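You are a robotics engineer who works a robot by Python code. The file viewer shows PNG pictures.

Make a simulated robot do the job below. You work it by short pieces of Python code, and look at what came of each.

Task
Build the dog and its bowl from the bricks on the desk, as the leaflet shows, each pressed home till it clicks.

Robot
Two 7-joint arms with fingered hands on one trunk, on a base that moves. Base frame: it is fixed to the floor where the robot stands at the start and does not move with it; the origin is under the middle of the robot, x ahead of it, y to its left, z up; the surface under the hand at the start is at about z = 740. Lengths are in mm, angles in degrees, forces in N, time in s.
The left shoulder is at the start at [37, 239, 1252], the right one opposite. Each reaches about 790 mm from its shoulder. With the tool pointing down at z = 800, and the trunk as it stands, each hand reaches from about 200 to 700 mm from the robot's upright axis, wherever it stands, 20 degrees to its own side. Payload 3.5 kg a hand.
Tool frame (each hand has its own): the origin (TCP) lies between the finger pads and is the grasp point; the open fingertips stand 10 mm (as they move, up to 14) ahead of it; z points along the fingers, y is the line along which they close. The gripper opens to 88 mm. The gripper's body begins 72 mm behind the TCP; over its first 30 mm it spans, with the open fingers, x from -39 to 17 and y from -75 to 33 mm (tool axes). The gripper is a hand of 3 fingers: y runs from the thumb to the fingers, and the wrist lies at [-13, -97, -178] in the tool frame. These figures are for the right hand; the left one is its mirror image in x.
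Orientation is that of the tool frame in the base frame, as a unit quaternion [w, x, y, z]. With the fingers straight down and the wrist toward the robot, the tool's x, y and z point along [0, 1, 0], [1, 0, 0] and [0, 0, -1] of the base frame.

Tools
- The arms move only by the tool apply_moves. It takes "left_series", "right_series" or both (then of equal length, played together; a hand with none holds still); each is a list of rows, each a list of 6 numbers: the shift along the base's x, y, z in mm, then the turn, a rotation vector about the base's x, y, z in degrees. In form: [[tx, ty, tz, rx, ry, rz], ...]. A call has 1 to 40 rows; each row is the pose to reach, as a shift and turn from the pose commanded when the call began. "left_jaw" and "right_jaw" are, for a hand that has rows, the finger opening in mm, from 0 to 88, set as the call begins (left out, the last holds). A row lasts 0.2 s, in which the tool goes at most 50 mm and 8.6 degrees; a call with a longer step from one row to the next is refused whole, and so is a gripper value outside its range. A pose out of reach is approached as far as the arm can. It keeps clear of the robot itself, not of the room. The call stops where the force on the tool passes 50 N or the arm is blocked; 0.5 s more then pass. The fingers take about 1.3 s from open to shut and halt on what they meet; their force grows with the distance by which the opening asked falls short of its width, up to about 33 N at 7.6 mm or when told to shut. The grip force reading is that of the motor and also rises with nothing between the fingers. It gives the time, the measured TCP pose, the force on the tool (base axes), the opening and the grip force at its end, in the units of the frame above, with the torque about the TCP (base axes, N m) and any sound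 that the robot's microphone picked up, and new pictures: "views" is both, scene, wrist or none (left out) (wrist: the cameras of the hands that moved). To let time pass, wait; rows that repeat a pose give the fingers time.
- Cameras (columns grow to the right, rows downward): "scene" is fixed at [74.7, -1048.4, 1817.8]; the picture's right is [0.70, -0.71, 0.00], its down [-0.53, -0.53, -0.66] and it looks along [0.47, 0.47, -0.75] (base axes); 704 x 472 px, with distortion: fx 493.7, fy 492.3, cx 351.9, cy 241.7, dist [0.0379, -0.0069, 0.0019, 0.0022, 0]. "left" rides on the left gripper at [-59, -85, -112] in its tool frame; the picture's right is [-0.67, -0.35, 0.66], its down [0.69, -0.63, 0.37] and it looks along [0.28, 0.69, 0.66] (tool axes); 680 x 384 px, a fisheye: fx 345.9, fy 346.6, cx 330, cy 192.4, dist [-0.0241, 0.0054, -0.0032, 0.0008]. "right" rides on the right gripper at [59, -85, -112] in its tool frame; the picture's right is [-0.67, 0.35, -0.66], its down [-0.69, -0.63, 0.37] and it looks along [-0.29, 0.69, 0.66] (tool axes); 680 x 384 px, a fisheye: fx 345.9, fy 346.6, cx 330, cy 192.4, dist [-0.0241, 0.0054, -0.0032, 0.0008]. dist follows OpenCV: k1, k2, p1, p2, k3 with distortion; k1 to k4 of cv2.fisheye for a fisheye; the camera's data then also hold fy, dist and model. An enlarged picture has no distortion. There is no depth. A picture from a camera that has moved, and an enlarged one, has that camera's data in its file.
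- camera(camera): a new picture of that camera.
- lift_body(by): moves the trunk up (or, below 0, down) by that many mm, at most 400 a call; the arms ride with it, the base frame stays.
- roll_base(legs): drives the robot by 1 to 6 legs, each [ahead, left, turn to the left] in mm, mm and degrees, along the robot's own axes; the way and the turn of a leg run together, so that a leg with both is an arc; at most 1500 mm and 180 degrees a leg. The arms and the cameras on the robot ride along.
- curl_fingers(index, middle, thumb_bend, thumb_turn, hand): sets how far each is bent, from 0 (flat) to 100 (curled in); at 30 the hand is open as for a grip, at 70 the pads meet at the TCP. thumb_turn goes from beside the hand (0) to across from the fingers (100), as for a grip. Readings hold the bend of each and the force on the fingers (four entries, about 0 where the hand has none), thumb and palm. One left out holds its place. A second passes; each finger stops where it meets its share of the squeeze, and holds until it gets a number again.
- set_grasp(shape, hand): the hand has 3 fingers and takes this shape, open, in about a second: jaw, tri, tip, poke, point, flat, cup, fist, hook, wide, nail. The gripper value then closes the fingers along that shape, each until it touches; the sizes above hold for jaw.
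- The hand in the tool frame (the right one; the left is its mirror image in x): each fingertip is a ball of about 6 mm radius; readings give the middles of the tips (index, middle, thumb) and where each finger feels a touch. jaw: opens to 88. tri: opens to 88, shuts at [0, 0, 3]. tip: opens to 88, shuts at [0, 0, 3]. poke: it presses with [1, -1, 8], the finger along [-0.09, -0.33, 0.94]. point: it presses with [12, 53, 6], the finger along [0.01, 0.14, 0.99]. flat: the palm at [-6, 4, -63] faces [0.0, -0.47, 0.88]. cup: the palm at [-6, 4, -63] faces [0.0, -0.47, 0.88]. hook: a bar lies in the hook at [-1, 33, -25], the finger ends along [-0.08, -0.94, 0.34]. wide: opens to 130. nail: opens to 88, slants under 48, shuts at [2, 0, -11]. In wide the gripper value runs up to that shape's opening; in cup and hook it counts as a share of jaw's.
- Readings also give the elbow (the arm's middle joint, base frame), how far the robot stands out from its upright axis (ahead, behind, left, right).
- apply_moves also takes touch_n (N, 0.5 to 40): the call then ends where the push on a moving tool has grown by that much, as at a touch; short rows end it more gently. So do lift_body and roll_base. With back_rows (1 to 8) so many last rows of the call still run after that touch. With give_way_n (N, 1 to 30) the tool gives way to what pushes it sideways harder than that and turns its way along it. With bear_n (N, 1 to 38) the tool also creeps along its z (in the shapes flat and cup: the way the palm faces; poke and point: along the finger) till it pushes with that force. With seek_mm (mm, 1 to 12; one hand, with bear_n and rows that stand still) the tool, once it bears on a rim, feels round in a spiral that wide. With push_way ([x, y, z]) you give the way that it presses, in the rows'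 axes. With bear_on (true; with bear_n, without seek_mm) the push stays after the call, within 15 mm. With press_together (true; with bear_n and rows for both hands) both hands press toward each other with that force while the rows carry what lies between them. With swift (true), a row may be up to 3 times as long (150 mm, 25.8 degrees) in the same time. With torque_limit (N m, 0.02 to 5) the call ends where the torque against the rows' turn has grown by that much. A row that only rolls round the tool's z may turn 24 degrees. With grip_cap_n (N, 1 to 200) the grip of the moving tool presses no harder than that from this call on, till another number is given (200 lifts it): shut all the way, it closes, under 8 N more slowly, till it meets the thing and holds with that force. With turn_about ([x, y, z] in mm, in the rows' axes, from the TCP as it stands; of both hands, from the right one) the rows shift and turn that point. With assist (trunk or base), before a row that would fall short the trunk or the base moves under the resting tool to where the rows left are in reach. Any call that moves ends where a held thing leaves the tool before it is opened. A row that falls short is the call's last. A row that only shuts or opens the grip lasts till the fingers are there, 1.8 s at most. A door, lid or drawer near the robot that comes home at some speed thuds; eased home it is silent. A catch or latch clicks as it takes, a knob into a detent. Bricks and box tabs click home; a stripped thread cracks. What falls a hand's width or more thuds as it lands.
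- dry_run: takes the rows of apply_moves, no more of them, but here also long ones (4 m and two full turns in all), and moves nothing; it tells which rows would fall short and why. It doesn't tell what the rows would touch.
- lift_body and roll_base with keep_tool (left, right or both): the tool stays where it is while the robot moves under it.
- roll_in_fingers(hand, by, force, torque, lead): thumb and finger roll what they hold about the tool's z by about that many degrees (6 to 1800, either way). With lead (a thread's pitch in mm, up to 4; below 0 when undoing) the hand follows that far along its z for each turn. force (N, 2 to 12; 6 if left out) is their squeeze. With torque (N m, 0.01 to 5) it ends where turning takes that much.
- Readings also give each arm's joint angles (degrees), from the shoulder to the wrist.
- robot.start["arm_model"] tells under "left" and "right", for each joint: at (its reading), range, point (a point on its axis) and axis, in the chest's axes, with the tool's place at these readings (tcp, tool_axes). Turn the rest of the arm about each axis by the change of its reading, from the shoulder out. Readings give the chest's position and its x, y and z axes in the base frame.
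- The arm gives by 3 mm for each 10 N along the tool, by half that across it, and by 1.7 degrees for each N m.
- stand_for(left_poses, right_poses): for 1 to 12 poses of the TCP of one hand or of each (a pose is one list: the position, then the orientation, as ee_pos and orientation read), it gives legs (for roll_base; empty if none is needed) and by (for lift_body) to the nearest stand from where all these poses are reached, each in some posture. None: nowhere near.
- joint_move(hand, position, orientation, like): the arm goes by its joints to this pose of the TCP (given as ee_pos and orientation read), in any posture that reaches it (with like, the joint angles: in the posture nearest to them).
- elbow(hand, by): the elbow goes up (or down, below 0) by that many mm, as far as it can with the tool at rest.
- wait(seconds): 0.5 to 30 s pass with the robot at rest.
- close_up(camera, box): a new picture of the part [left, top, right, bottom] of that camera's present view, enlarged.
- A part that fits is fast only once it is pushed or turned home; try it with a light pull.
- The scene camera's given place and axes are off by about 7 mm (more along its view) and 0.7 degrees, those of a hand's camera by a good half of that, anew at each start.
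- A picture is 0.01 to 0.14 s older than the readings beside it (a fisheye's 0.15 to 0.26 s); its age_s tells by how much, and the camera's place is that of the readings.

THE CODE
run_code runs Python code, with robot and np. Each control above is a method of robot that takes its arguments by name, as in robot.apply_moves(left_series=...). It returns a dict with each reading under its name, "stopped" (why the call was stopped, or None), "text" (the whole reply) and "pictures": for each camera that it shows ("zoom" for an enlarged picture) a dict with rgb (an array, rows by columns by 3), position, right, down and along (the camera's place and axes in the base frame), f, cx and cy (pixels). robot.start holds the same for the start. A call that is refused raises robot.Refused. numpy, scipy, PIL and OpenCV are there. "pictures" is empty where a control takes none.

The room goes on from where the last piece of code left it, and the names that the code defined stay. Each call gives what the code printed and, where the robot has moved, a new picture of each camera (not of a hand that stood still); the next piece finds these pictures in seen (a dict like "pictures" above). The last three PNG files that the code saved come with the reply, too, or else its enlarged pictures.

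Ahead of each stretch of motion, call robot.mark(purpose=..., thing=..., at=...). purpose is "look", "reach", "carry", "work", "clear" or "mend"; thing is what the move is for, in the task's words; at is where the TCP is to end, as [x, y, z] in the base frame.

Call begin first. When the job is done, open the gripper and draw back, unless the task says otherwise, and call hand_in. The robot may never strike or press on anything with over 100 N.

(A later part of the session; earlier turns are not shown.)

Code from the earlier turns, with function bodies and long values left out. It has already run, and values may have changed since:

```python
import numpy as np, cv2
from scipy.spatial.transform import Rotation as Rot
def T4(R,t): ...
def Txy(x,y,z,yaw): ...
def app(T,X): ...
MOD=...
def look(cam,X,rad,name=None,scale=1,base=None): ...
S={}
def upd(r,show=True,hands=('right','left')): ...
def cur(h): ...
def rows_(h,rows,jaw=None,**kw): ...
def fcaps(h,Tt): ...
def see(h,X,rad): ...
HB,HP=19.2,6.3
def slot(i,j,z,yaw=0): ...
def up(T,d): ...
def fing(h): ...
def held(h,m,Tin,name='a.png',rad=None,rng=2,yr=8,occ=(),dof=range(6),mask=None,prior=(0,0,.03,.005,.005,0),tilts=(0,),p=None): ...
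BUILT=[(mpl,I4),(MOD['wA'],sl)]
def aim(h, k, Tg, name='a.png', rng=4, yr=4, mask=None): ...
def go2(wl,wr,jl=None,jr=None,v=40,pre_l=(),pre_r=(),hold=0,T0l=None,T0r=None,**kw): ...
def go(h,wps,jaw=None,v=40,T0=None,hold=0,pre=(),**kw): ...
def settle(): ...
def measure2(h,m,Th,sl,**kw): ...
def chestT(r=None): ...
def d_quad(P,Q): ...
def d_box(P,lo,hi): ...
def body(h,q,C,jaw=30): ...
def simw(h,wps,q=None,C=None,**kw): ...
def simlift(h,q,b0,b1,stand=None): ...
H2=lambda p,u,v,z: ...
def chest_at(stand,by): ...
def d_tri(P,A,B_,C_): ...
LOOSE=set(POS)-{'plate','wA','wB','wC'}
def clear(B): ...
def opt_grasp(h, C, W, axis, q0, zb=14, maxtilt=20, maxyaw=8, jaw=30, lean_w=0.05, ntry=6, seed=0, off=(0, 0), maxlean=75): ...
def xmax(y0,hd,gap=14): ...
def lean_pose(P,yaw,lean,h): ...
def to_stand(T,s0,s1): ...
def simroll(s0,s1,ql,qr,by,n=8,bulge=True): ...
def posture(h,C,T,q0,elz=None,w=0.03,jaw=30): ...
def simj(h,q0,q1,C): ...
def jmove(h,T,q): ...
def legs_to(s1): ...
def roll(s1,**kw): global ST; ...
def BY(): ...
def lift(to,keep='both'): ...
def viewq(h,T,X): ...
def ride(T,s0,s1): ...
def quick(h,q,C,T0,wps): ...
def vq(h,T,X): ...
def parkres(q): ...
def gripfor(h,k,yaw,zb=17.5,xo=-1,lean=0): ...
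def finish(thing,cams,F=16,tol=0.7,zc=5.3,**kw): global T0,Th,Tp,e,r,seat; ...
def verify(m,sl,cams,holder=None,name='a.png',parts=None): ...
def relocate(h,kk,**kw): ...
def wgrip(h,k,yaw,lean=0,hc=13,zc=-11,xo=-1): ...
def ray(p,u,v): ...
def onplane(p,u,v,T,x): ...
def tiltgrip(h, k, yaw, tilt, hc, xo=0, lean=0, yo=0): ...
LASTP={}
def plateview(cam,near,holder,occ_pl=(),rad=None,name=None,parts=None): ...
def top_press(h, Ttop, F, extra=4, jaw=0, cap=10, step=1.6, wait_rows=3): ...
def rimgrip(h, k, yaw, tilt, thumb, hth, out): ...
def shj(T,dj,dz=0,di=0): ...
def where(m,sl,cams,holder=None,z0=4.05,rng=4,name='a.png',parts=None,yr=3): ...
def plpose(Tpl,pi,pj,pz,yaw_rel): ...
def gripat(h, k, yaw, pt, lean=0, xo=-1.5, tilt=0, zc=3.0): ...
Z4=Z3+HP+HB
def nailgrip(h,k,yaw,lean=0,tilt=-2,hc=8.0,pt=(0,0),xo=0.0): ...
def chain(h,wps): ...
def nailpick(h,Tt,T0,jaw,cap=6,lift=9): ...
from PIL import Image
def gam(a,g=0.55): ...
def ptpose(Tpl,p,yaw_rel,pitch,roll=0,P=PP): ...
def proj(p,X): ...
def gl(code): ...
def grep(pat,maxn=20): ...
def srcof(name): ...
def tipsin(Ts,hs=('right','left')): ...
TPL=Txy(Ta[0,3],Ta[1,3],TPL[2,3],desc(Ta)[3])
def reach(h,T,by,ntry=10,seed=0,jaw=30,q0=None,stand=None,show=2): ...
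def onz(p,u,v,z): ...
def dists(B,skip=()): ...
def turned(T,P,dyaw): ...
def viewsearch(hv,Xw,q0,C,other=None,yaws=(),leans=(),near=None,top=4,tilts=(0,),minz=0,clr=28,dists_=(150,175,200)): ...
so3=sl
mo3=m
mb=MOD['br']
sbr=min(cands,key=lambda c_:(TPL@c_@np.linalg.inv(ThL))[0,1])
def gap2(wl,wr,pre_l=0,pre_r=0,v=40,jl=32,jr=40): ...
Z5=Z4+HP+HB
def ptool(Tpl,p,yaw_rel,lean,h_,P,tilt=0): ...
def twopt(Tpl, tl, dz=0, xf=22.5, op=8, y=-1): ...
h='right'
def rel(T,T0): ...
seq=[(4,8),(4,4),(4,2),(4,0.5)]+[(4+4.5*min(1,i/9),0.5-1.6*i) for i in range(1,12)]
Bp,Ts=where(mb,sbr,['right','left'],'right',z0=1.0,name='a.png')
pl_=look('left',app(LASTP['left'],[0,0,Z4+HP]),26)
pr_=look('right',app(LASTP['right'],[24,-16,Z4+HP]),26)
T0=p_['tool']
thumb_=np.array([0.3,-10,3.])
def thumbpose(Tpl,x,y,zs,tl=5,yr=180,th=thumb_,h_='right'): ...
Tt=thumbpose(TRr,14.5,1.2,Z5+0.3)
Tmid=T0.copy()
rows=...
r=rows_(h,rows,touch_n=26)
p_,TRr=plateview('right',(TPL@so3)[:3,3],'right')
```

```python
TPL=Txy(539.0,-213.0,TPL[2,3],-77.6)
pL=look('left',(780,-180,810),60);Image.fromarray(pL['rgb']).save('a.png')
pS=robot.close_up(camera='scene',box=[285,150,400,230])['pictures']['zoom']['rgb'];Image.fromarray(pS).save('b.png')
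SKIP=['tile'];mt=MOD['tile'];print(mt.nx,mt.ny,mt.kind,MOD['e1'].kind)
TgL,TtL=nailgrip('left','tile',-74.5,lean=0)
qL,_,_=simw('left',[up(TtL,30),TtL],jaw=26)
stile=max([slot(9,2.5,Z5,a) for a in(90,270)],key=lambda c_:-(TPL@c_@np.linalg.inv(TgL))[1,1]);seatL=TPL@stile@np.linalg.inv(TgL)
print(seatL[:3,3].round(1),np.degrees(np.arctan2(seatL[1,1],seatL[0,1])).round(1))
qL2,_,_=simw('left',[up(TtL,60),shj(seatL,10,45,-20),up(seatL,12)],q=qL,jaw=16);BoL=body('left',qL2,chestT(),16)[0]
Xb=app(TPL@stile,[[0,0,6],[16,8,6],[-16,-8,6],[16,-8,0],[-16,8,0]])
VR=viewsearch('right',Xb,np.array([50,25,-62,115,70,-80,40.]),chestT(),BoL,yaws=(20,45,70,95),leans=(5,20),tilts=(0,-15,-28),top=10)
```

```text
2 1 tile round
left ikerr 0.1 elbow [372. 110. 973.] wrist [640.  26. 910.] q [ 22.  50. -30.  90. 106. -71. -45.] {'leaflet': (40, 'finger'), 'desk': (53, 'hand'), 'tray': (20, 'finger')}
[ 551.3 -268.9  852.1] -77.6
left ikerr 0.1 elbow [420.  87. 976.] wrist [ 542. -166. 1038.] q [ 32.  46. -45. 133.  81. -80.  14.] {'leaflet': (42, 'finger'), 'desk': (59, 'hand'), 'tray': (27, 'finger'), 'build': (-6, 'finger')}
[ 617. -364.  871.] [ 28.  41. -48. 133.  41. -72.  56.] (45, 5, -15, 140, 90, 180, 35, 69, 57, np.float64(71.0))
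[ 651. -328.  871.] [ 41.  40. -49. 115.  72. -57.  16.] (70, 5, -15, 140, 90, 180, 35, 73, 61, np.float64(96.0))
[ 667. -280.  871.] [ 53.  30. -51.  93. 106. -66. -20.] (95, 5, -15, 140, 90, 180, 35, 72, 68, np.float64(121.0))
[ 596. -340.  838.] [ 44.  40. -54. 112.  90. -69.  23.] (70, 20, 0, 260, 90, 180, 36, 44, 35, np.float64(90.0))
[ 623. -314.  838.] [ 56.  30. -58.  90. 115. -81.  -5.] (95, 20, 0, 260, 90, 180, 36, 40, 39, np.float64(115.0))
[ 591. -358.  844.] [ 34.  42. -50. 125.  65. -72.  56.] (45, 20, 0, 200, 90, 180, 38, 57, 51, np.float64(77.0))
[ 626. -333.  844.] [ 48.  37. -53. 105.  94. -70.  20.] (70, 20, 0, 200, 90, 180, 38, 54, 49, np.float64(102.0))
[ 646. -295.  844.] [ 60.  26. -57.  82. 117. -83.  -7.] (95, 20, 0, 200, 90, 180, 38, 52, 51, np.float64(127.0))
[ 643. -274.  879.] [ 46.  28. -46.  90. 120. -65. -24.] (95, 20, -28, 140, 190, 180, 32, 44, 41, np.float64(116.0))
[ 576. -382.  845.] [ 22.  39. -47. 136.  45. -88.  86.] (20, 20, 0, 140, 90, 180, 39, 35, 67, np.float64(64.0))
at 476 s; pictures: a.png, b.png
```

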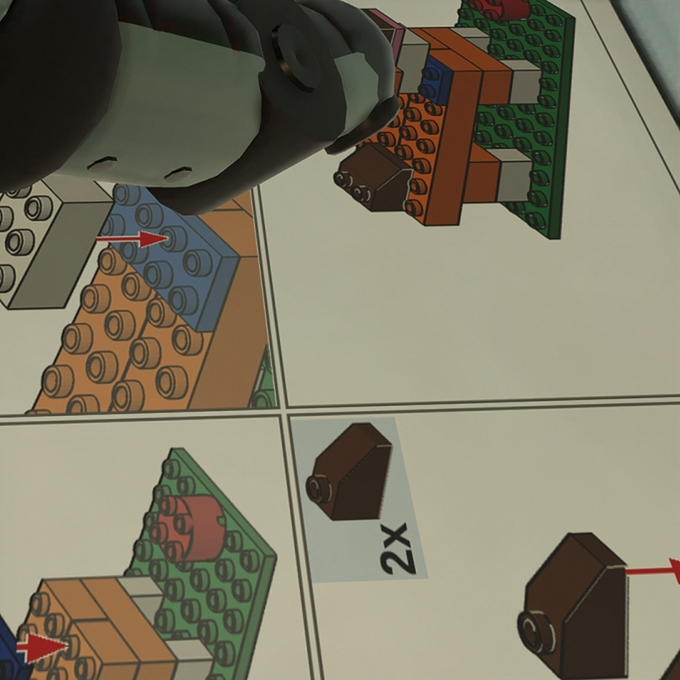

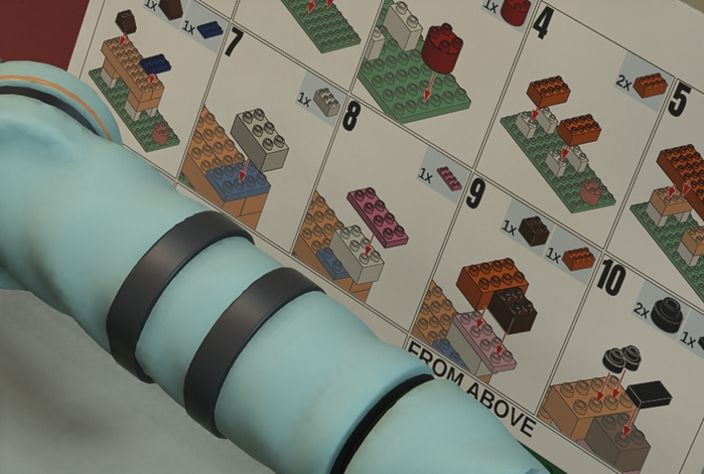

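```python
TVR=VR[1][1];Tc=cur('right')
wr=[up(Tc,14),shj(Tc,25,28,25),TVR];wl=[up(TtL,90),up(TtL,32)]
simw('right',wr,jaw=8);g_=gap2(wl,wr,jl=42,jr=8)
robot.mark(purpose='reach',thing='black 1x2 tile (nose)',at=[float(v) for v in TtL[:3,3]])
r=go2(wl,wr)
upd(robot.set_grasp(shape='nail',hand='left'),False);fing('left')
h='left';k='tile';m=mt;sl=stile;Tg=TgL
T0,Tt=aim(h,k,Tg);fing('right')
```

```text
right ikerr 0.1 elbow [ 517. -732.  994.] wrist [ 628. -467. 1016.] q [ 44.  42. -53. 115.  71. -53.  18.] {'build': (4, 'finger')}
gaps [70, 70, 78, 103, 136, 166, 186, 193]
t 478.0 stopped None
  left [656.2, -76.6, 766.7] [-74.4  -1.8  -0.1] F [-0.5, 0.1, -0.3] T [-0.02, -0.01, 0.03] w 41.4 g 0.2 elb [375.5, 124.9, 991.3]
  right [650.3, -330.2, 871.1] [ 68.8 -15.2   5.3] F [-0.1, -0.4, 0.3] T [0.03, 0.03, 0.03] w 6.7 g 0.1 elb [514.6, -737.1, 992.0]
  > left joints allow a turn about the tool's z of : [210.0, -150.0]
  > right joints allow a turn about the tool's z of : [100.0, -250.0]
  tips [[-0.3, 46.4, 3.0], [8.2, -3.7, -37.1], [-0.1, -49.2, 2.4]] touch [[-4.0, 14.1, 3.7], [9.6, 13.7, 2.6], [0.6, -17.1, 1.8]] ff [0.0, 0.0, 0.1, 0.0, 0.0, 0.0] bend [33.0, 91.0, 33.0, 97.0]
tile [657.06, -77.09, 739.27, 15.72, 0.0, 0.0] d [ 2.03 -1.73  0.55] 0.086 128 129
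  tips [[5.3, 10.7, 4.3], [-9.5, 10.0, 2.9], [0.5, -11.0, 2.6]] touch [None, None, [4.5, -13.7, 9.7]] ff [0.1, 0.0, 0.0, 0.0, 0.0, 0.0] bend [66.0, 67.0, 67.0, 100.0]
at 479 s; pictures: scene, right, left, a.png
```

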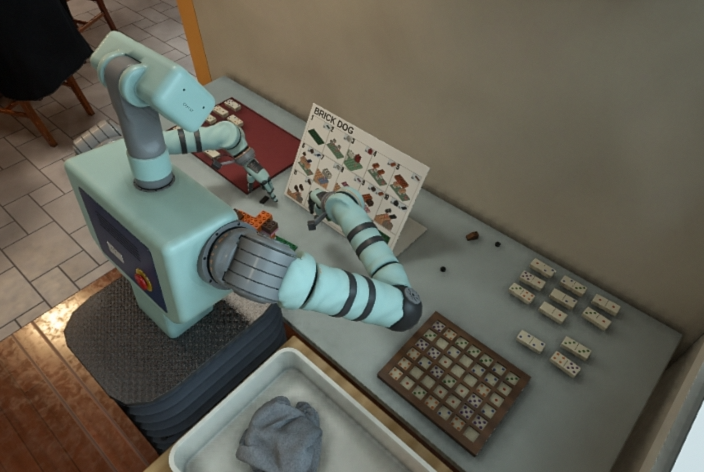

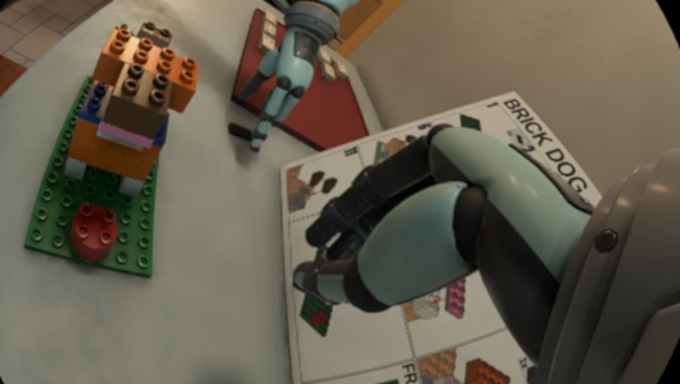

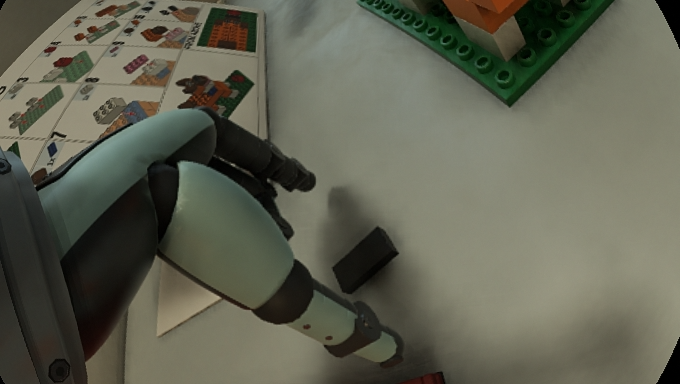

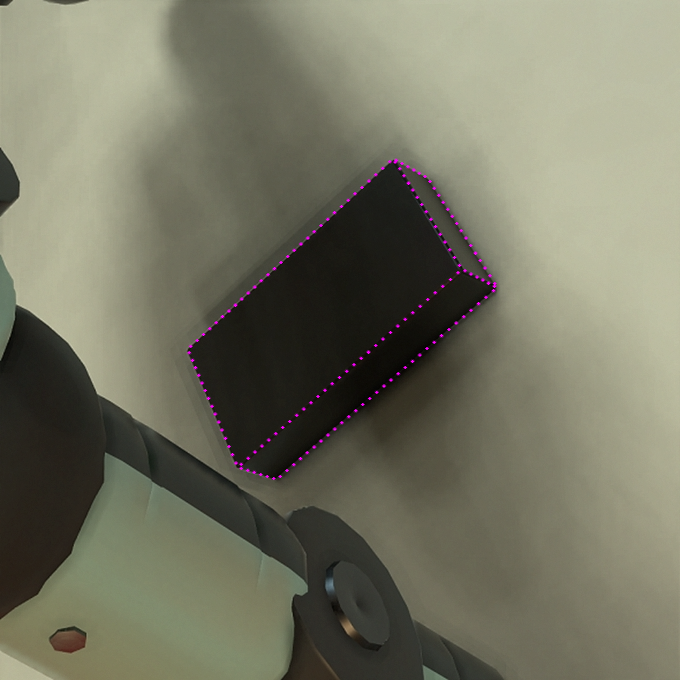

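```python
r=go(h,[up(Tt,3.5)],T0=T0,jaw=26,v=10,pre=[[0,0,-1],[0,0,-3],[0,0,-6],[0,0,-10]]);settle();fing(h)
Th_,p_=held(h,m,np.linalg.inv(cur(h))@Tt@Tg,rng=3,dof=(0,1,2,5))
print('tips in tile frame',app(np.linalg.inv(Th_),np.array(S[h+'_fingertips'])).round(1).tolist())
```

```text
t 481.0 stopped None
  left [657.4, -78.4, 738.7] [-74.4  -1.8  -0.1] F [0.3, 0.8, -1.0] T [-0.03, 0.0, -0.01] w 26.7 g 0.2 elb [376.4, 110.5, 980.8]
  > left joints allow a turn about the tool's z of : [200.0, -150.0]
  tips [[-0.8, 18.8, -10.8], [8.0, -3.1, -39.1], [-2.1, -19.4, -12.3]] touch [[-4.0, 14.1, 3.7], [9.6, 13.7, 2.6], [0.6, -17.1, 1.8]] ff [0.1, 0.1, 0.0, 0.1, 0.1, 0.1] bend [70.0, 93.0, 50.0, 100.0]
held: world [657.42, -76.88, 737.85, 15.5, 0.23, -0.19] tool [0.83, -0.37, 1.98, 0.13, 0.02, -178.15] 0.031 79 79 0.0552
tips in tile frame [[-1.6, -18.8, 13.4], [7.2, 4.1, 41.0], [-3.0, 19.5, 13.7]]
at 482 s; pictures: scene, left, a.png
```

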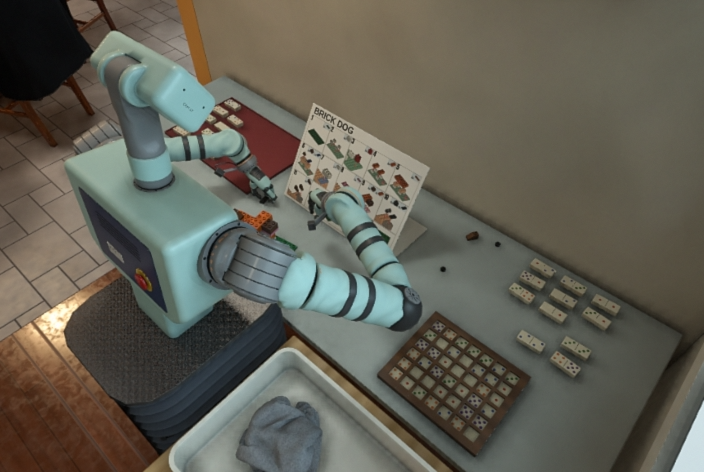

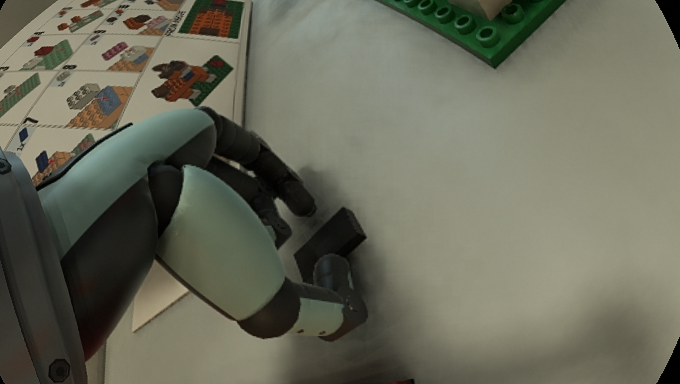

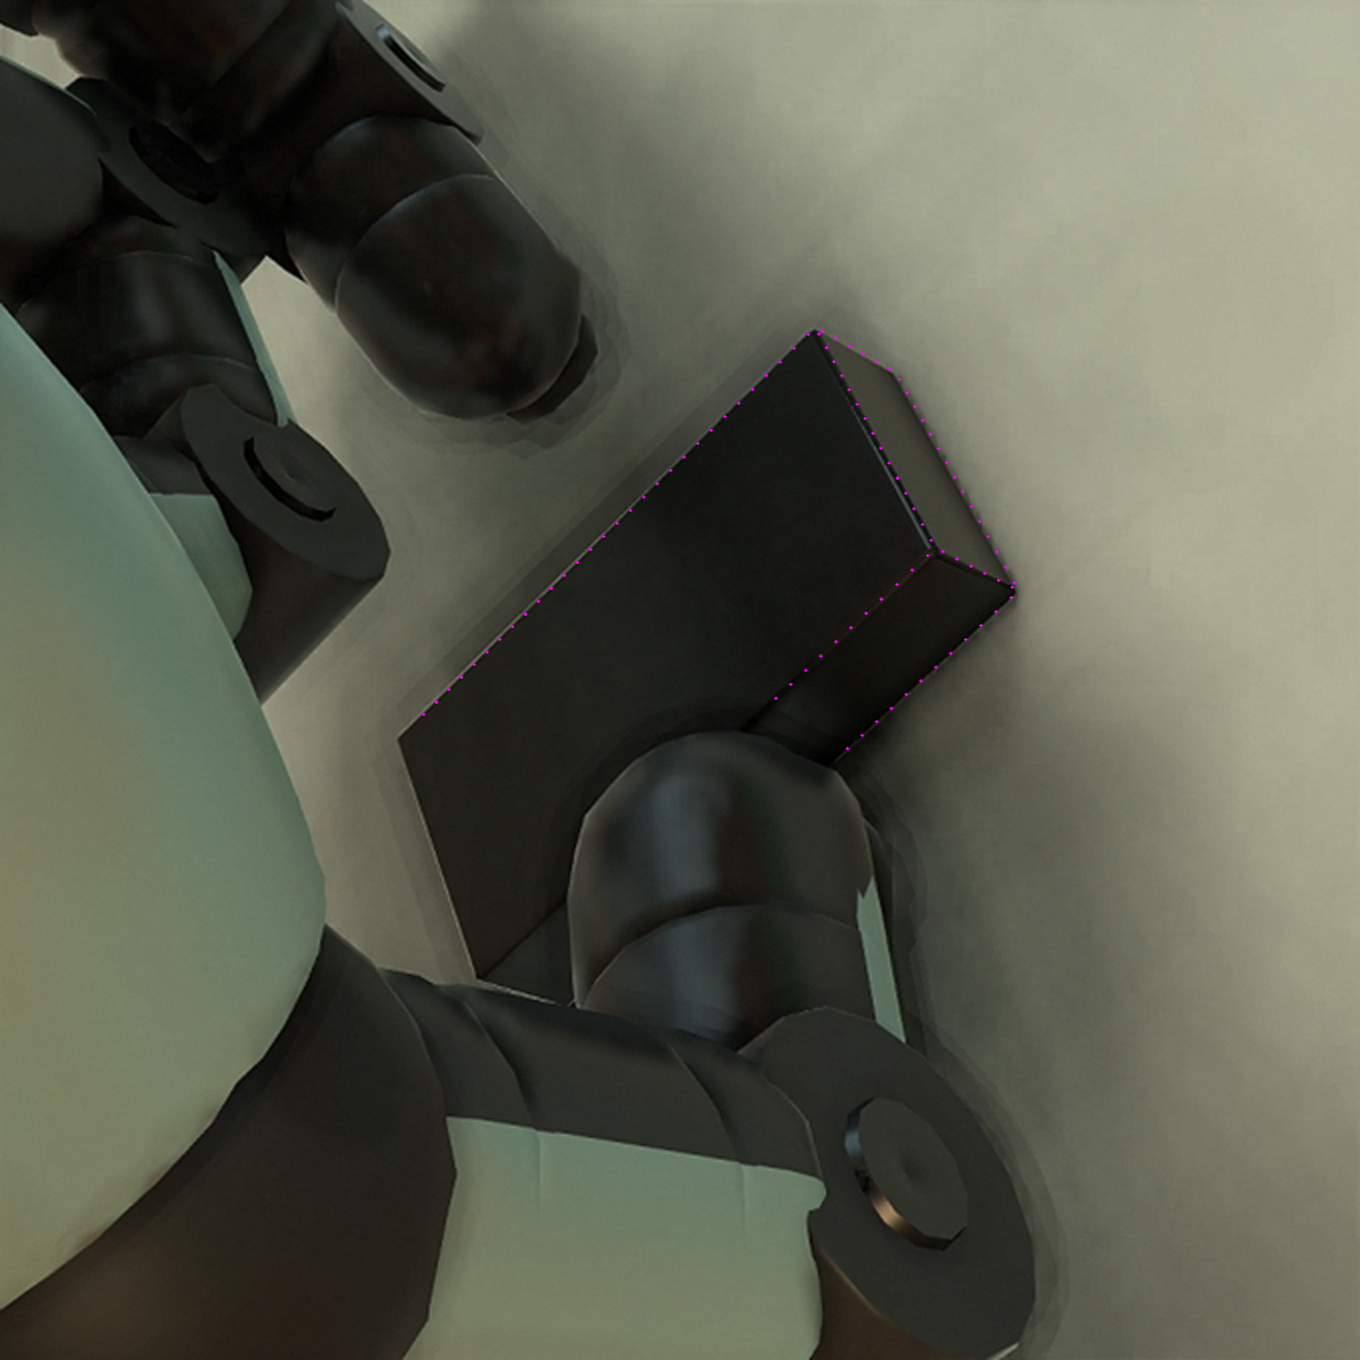

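```python
dx=cur(h)[:3,0]*2.1
r=rows_(h,[[dx[0]*min(1,i/2),dx[1]*min(1,i/2),-z] for i,z in enumerate((1.2,2.4,3.6,4.8,6,7,8,9),1)],touch_n=2.5)
r=rows_(h,[[0,0,0],[0,0,0]],jaw=0,grip_cap_n=5,bear_n=3);fing(h)
r=rows_(h,[[0,0,5],[0,0,13]]);settle();fing(h)
Th,p_=held(h,m,Tg,rng=2,tilts=(0,-10,10))
print('tips in tile frame',app(np.linalg.inv(Th),np.array(S[h+'_fingertips'])).round(1).tolist())
```

```text
t 483.0 stopped stopped in row 5 (left hand): the force on the tool changed by as much as was asked; the commanded pose now lies on the row's line, as far along as the tool got
  left [659.4, -77.5, 735.8] [-74.4  -1.8  -0. ] F [-0.4, -0.4, 0.6] T [0.02, -0.04, 0.01] w 26.6 g 0.1 elb [376.5, 108.2, 977.2]
  > left joints allow a turn about the tool's z of : [200.0, -150.0]
  > stopped in row 5 (left hand) : the force on the tool changed by as much as was asked; the commanded pose now lies on the row's line, as far along as the tool got
t 484.9 stopped None
  left [661.1, -78.5, 735.2] [-74.4  -1.9  -0.2] F [-0.4, -0.6, 4.2] T [0.01, -0.02, -0.02] w 12.2 g 5.1 elb [376.5, 108.2, 977.2]
  > left_mean force : [-0.1, -0.35, 3.35]
  > left_touch : [[-3.2, 6.1, -7.3], None, [-0.3, -9.9, -8.6]]
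  > right_mean force : [-0.23, 0.28, -0.23]
  > left joints allow a turn about the tool's z of : [200.0, -150.0]
  tips [[-3.7, 9.9, -10.7], [8.3, -2.5, -46.1], [-3.0, -14.3, -11.5]] touch [[-3.2, 6.1, -7.3], None, [-0.3, -9.9, -8.6]] ff [6.8, 0.0, 0.0, 0.1, 6.0, 0.0] bend [73.0, 98.0, 50.0, 100.0]
t 485.7 stopped None
  left [660.5, -77.3, 748.2] [-74.4  -1.8  -0.1] F [0.6, 0.0, 0.1] T [-0.03, 0.01, 0.0] w 11.1 g 5.8 elb [378.6, 115.1, 982.8]
  > left_touch : [[-1.0, 5.9, -7.7], None, [-1.5, -9.5, -8.2]]
  > left joints allow a turn about the tool's z of : [200.0, -150.0]
  tips [[-1.9, 10.2, -9.6], [8.1, -1.2, -47.2], [-3.0, -14.3, -11.5]] touch [[-1.1, 6.3, -7.4], None, [-1.1, -9.0, -8.6]] ff [4.0, 0.0, 0.0, 0.1, 4.0, 0.1] bend [73.0, 100.0, 50.0, 100.0]
held: world [659.09, -80.6, 747.63, 15.03, -4.31, -3.96] tool [-0.65, 1.77, 0.08, 0.72, 4.51, 178.14] 0.02 61 65 0.0555
tips in tile frame [[-0.4, -8.8, 9.5], [12.4, 1.6, 46.5], [-1.6, 15.7, 12.3]]
at 486 s; pictures: scene, left, a.png
```

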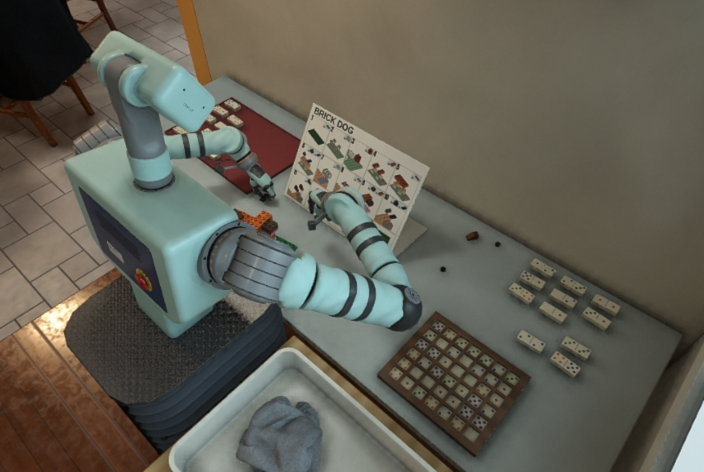

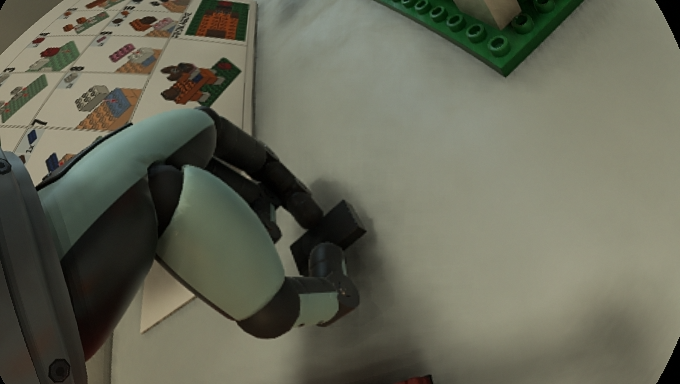

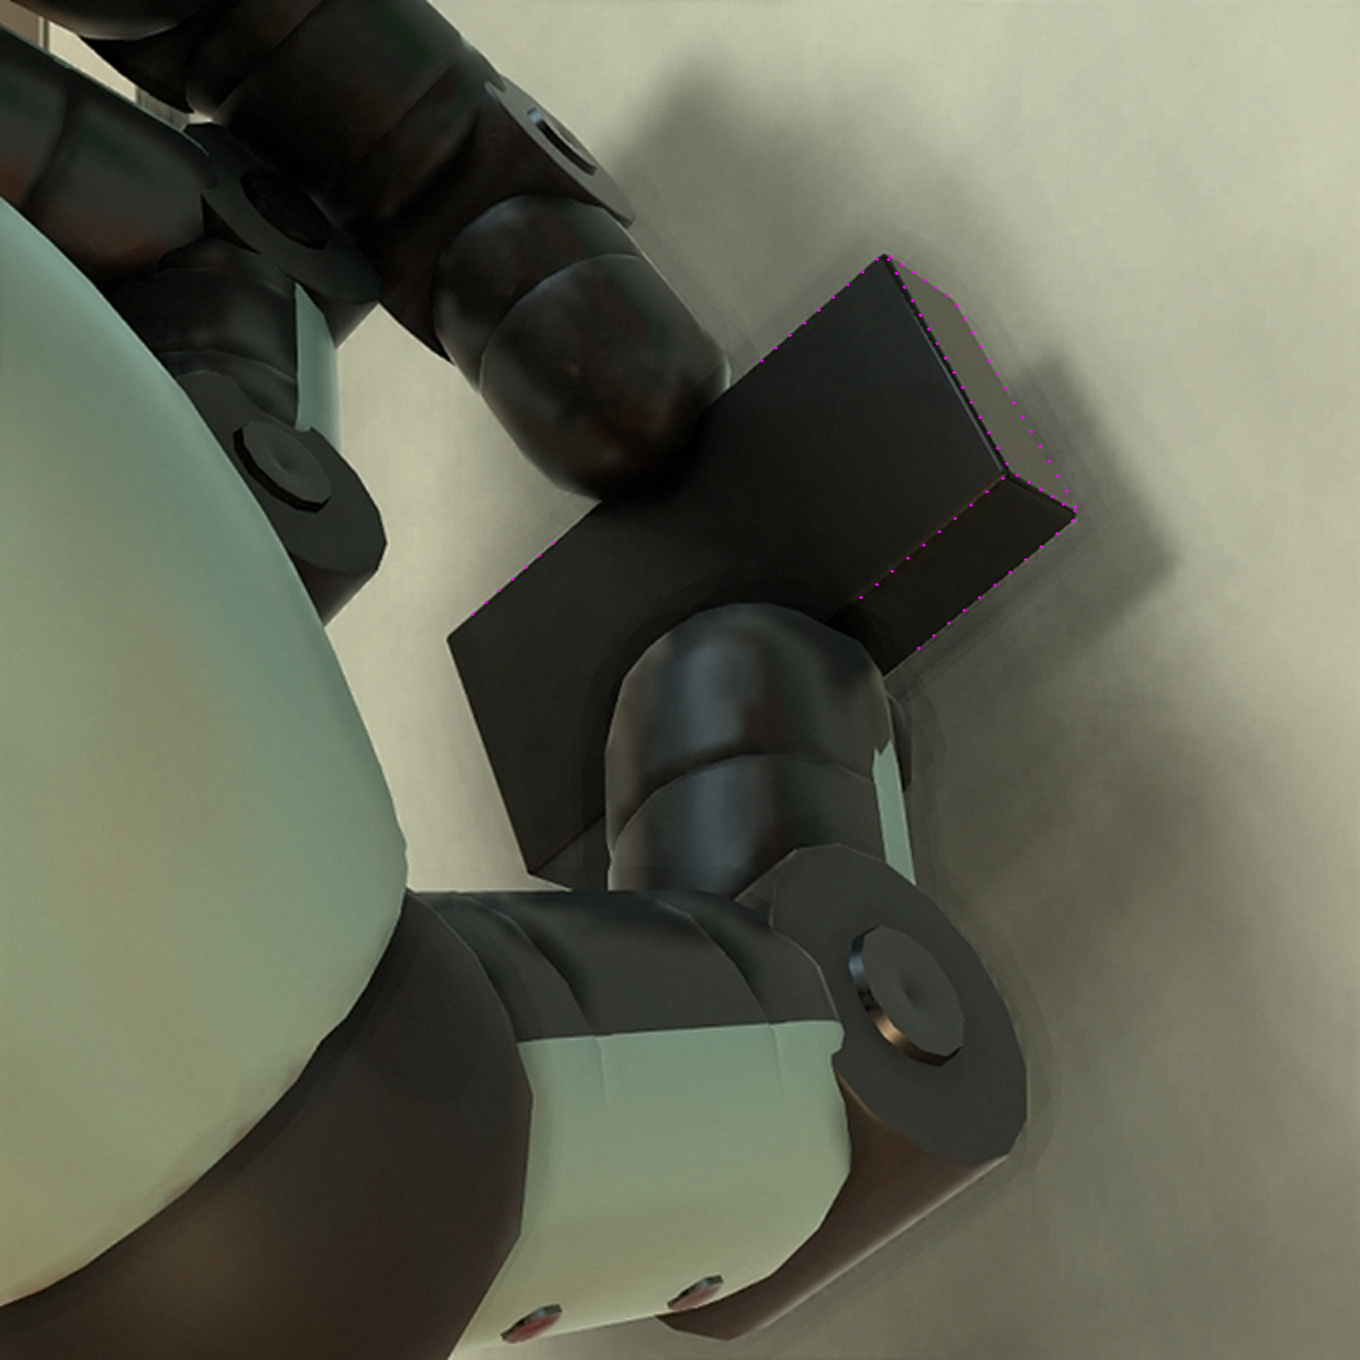

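```python
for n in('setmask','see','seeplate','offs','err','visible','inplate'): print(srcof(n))
pr_=see('right',cur('left')[:3,3],30);Image.fromarray(gam(pr_['rgb'],.7)).save('a.png')
```

```text
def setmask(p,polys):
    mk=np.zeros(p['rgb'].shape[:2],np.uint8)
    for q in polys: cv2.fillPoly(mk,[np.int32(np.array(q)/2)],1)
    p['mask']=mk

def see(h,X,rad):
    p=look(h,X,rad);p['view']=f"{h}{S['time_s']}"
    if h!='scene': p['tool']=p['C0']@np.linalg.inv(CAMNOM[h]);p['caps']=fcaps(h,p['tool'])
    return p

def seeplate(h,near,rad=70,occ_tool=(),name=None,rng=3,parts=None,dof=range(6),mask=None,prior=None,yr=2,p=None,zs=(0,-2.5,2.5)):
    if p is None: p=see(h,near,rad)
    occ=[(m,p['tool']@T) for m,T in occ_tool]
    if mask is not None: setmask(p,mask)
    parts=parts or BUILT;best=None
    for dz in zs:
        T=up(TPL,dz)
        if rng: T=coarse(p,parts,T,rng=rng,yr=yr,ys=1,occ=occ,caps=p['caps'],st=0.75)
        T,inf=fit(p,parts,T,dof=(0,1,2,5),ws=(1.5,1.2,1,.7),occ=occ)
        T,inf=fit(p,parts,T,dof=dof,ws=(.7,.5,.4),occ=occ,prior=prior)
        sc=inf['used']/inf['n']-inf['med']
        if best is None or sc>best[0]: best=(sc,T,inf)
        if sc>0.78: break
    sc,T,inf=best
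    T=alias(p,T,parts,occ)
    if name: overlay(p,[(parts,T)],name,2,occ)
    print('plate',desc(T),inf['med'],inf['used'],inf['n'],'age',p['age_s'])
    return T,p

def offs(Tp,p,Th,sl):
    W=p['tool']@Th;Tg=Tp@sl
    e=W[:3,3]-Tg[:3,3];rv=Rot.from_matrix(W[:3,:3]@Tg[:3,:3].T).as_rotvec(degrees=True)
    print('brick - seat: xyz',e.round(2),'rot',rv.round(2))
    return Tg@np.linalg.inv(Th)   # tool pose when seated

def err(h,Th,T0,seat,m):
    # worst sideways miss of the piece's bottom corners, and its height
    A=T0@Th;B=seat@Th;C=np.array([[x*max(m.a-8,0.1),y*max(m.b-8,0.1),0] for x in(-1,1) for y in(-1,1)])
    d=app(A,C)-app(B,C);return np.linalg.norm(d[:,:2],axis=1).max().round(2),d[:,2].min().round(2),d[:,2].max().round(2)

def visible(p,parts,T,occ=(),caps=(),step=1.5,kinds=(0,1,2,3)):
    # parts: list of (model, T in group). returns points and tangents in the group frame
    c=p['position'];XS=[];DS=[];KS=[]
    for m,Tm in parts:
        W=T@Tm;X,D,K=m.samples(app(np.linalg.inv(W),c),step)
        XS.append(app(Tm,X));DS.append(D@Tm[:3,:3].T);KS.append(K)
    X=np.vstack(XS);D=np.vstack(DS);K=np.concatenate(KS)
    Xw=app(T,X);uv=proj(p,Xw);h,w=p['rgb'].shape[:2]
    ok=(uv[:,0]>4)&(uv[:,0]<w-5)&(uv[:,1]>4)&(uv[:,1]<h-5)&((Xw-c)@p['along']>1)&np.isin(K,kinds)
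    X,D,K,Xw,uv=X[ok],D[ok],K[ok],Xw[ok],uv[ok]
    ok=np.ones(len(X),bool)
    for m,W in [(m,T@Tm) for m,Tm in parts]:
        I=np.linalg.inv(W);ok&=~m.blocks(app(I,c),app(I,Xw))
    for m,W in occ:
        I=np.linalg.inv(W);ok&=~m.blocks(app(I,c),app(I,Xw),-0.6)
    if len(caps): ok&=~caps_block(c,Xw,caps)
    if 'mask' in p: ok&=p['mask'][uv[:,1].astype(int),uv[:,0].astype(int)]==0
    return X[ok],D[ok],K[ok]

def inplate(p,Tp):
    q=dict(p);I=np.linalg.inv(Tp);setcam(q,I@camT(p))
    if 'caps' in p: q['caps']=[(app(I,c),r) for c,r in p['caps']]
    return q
at 486 s; pictures: a.png
```

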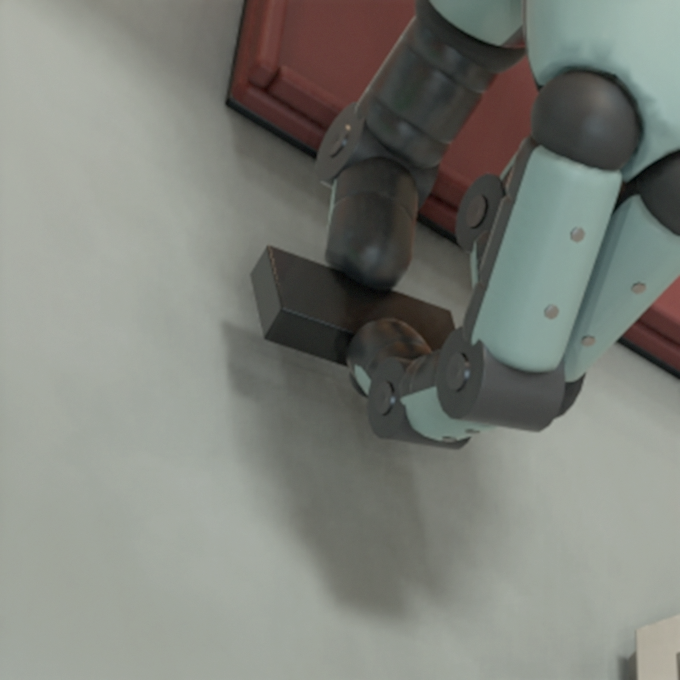

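```python
_fc0=fcaps if '_fc0' not in globals() else _fc0
def fcaps(h,Tt):
    if S[h+'_shape']!='nail' or S[h+'_grip_width']>48: return _fc0(h,Tt)
    tips=np.array(S[h+'_fingertips']);c=[];sx=1 if h=='right' else -1
    def seg(a,b,r0,r1,n=8):
        for u in np.linspace(0,1,n): c.append((app(Tt,np.array(a)+u*(np.array(b)-np.array(a))),r0+u*(r1-r0)))
    k1=tips[2]+[0,-21,-4];seg(tips[2],k1,7,8);seg(k1,[-3*sx,-42,-70],9,15)
    k2=tips[0]+[0,15,-12];seg(tips[0],k2,7,7.5);seg(k2,[6*sx,45,-55],8,10)
    seg(tips[1],[-9*sx,14,-32],7,8.5);seg([-9*sx,14,-32],[-11*sx,40,-45],8.5,10)
    return c
Thg=T4(Tg[:3,:3],[-2.5,-1.7,-3.5])
Th,p_=held(h,m,Thg,rng=1,yr=2,tilts=(0,-6,6),prior=(0,0,.02,.003,.003,0))
print('tips in tile frame',app(np.linalg.inv(Th),np.array(S[h+'_fingertips'])).round(1).tolist(),app(np.linalg.inv(Th),np.array([S[h+'_touch'][0],S[h+'_touch'][2]])).round(1).tolist())
```

```text
held: world [658.22, -79.36, 749.09, 15.44, -4.66, -2.87] tool [-1.15, 0.4, -1.43, 0.32, 4.88, 179.22] 0.033 74 78 0.0532
tips in tile frame [[0.0, -9.9, 8.1], [13.1, 1.0, 44.8], [-1.1, 14.5, 10.4]] [[0.6, -6.0, 5.9], [0.6, 9.3, 7.3]]
at 486 s; pictures: a.png
```

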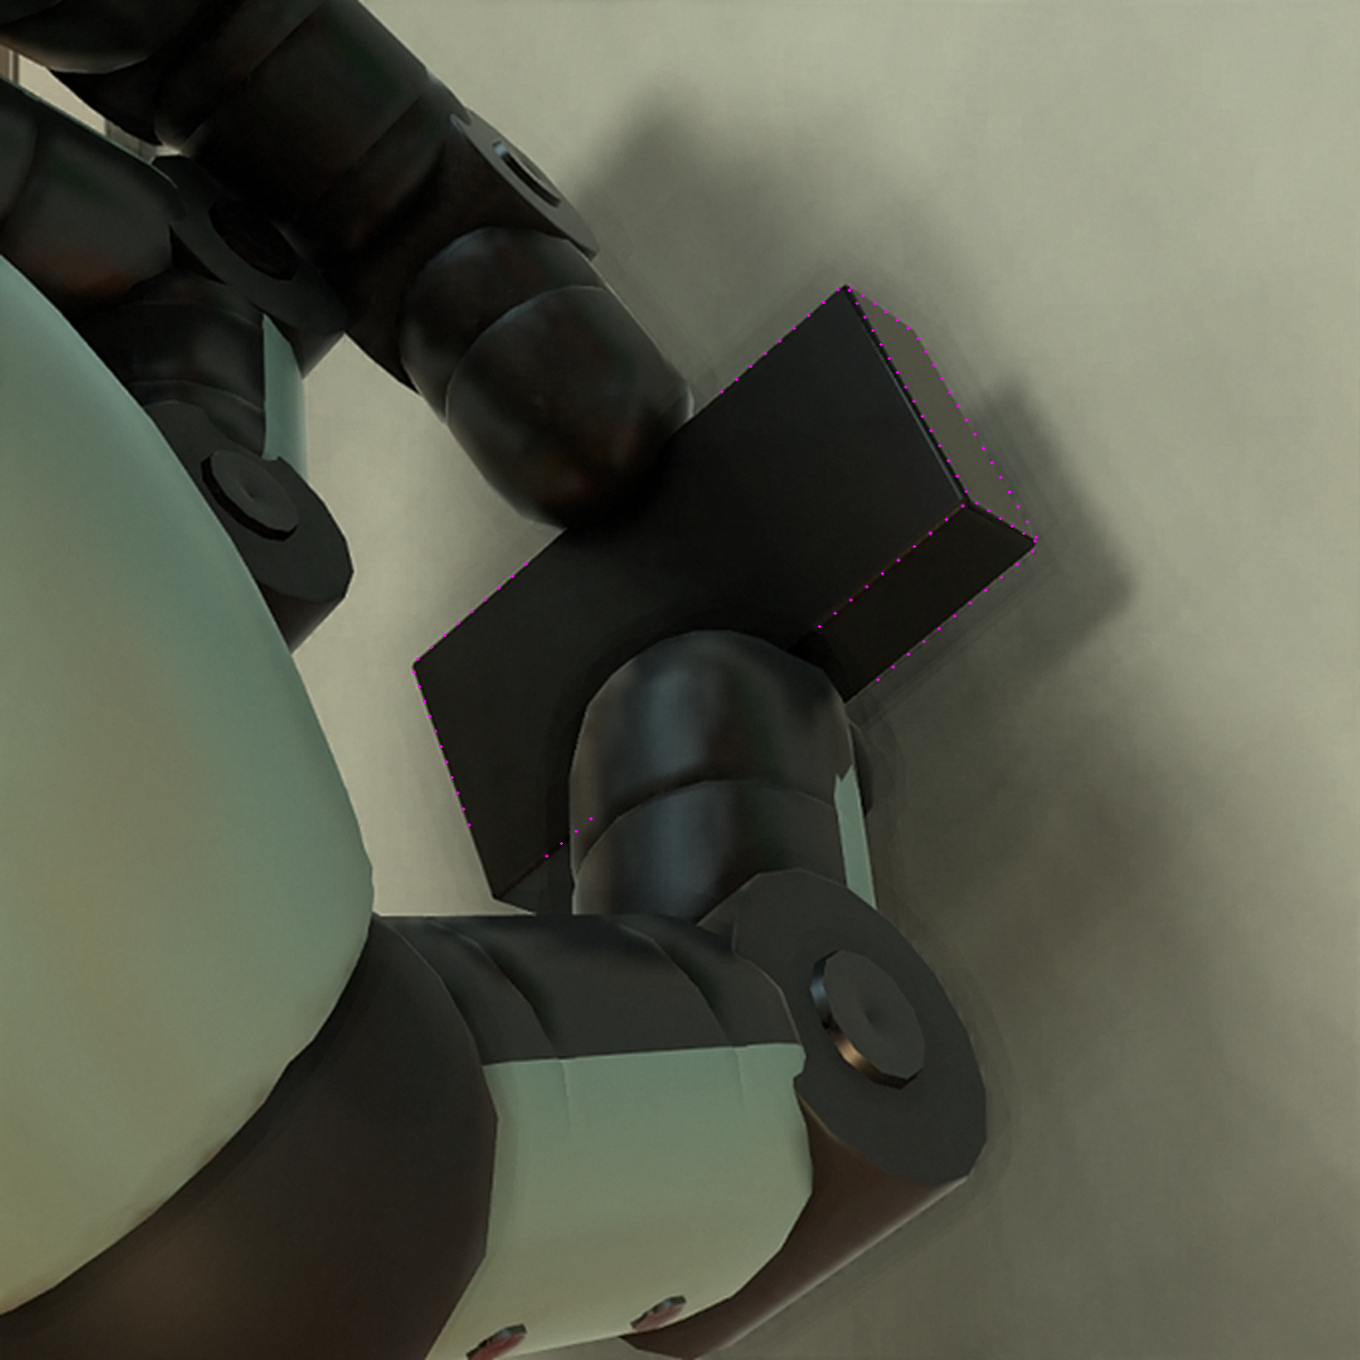

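```python
LOOSE.discard('tile');SKIP=[]
seat=LASTP['left']@sl@np.linalg.inv(Th);seat[2,3]-=LASTP['left'][2,3]-740.3
robot.mark(purpose='carry',thing='black 1x2 tile (nose)',at=[float(v) for v in seat[:3,3]])
Tc=cur(h);wl=[T4(Tc[:3,:3],(640,-120,820)),shj(seat,28,34,-22),up(seat,14)];gap2(wl,[cur('right')],jl=16,jr=8)
r=go(h,wl,v=42);fing(h)
Th,T0,seat,Tp,e=measure2(h,m,Th,sl,cams=['right'],tilts=(0,-8,8))
```

```text
gaps [191, 170, 146, 118, 93, 70, 56, 59, 62]
t 488.2 stopped None
  left [547.8, -270.7, 867.5] [-77.3   0.4  -4.6] F [0.7, 1.0, 0.9] T [0.03, -0.01, 0.02] w 11.0 g 4.7 elb [441.2, 88.0, 994.4]
  > left_touch : [[0.8, 6.6, -5.6], None, [1.1, -9.3, -6.3]]
  > left joints allow a turn about the tool's z of : [260.0, -100.0]
  tips [[-2.9, 9.7, -10.8], [8.1, -1.2, -47.2], [-3.0, -14.3, -11.5]] touch [[0.8, 6.6, -5.6], None, [1.1, -9.3, -6.3]] ff [3.5, 0.0, 0.0, 0.0, 3.6, 0.1] bend [74.0, 100.0, 50.0, 100.0]
plate [536.11, -214.3, 739.51, -77.43, -0.01, 0.01] 0.092 2080 2317 age 0.211
held: world [547.1, -270.6, 866.89, 11.77, -15.99, -1.56] tool [0.64, 0.28, 0.72, 0.83, 20.42, 178.2] 0.038 78 81 0.0551
 single brick - seat: xyz [-1.18 -1.67 12.46] rot [  1.86 -15.95  -1.01]
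right plate [540.05, -212.78, 738.76, -77.69, -0.18, 0.07] 0.179 3152 3791
 multi 0.069 brick - seat: xyz [-1.32 -1.44 12.73] rot [  1.74 -15.37  -1.21]
 miss,zmin,zmax [2.26, 10.67, 14.79] F [-0.2, 0.7, 0.4]
at 489 s; pictures: scene, left, a.png
```

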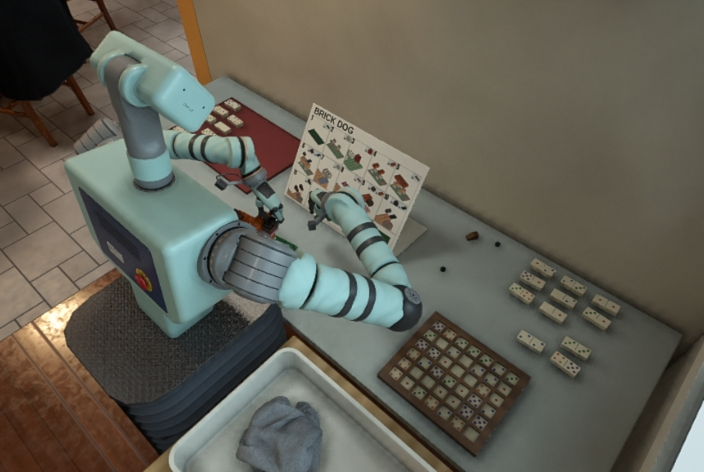

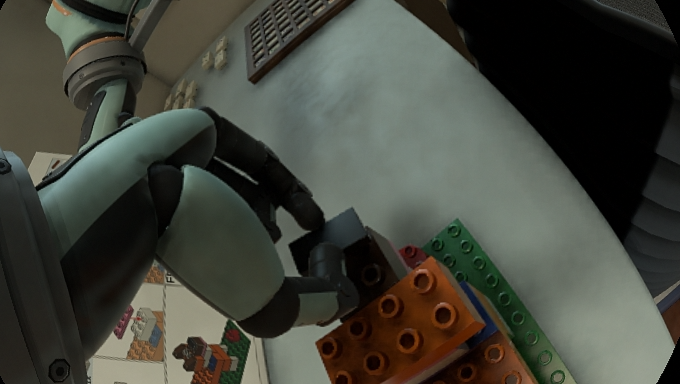

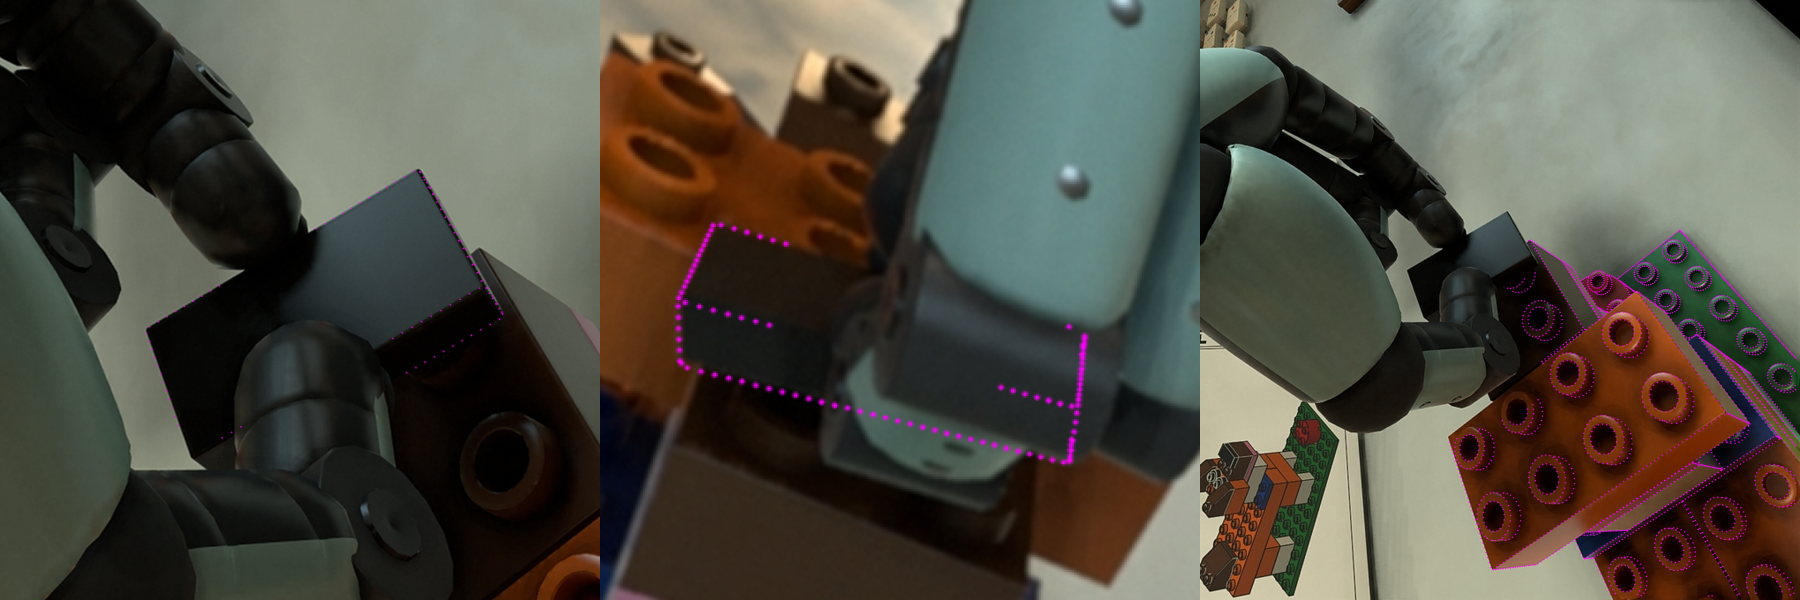

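```python
def pivot_pose(T0,Th,Tp,sl,piv_tool,z,frac=0.7):
    # tool pose that takes out frac of the piece's tilt and puts the pinched point where it belongs when the piece lies level at height z
    pv=app(np.linalg.inv(Th),piv_tool);W=T0@Th;Wg=Tp@up(sl,z)
    rv=Rot.from_matrix(Wg[:3,:3]@W[:3,:3].T).as_rotvec();ax=T0[:3,1];a=rv@ax;rv=rv-ax*a*(1-frac)
    R_=Rot.from_rotvec(rv).as_matrix()@T0[:3,:3];return T4(R_,app(Wg,pv)-R_@np.array(piv_tool)),pv
piv=(np.array(S[h+'_touch'][0])+np.array(S[h+'_touch'][2]))/2
Tt,pv=pivot_pose(T0,Th,Tp,sl,piv,3.0,0.8);print(pv.round(1),rel(Tt,T0))
rows=[rel(T4(Rot.from_rotvec(np.radians(rel(Tt,T0)[3:])*0.55).as_matrix()@T0[:3,:3],Tt[:3,3]+[0,0,7.5]),T0),rel(up(Tt,5),T0),rel(up(Tt,3),T0),rel(up(Tt,1.5),T0),rel(up(Tt,0.2),T0),rel(up(Tt,-0.6),T0)]
r=rows_(h,rows);fing(h)
Th=np.linalg.inv(Tt)@Tp@up(sl,3.3)
Th,T0,seat,Tp,e=measure2(h,m,Th,sl,cams=['right'],tilts=(0,-8,8))
```

```text
[3.  1.  6.4] [np.float64(1.774614617268071), np.float64(1.520996563963763), np.float64(-9.787802632953685), np.float64(-1.0621943059085017), np.float64(12.364991329592078), np.float64(1.1983486437482016)]
t 490.2 stopped None
  left [549.4, -269.1, 859.2] [-76.3   2.1 -16.7] F [-0.4, 0.5, 5.6] T [0.01, -0.03, 0.01] w 11.4 g 4.9 elb [450.9, 83.5, 993.7]
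  > left_touch : [[-1.8, 7.1, -6.1], None, [1.1, -7.6, -6.2]]
  > left joints allow a turn about the tool's z of : [110.0, -90.0]
  tips [[-2.6, 9.6, -11.0], [8.1, -1.2, -47.2], [-2.2, -13.0, -12.1]] touch [[-1.8, 7.1, -6.1], None, [1.1, -7.6, -6.2]] ff [15.6, 0.0, 0.1, 0.0, 7.6, 0.1] bend [74.0, 100.0, 50.0, 100.0]
plate [535.23, -212.72, 740.25, -77.44, 0.29, -0.04] 0.107 1657 1803 age 0.194
held: world [547.96, -268.79, 859.4, 9.74, 3.95, 2.49] tool [-0.38, 0.67, 0.48, 4.16, 12.91, -178.44] 0.032 80 82 0.0559
 single brick - seat: xyz [ 0.36 -0.85  4.54] rot [ 1.4   4.26 -2.89]
right plate [539.98, -212.36, 738.34, -77.66, -0.1, 0.05] 0.344 2325 2959
 multi 0.082 brick - seat: xyz [ 0.34 -0.79  4.62] rot [ 1.43  4.71 -3.24]
 miss,zmin,zmax [1.27, 4.02, 5.21] F [0.6, 0.8, 4.9]
at 491 s; pictures: scene, left, a.png
```

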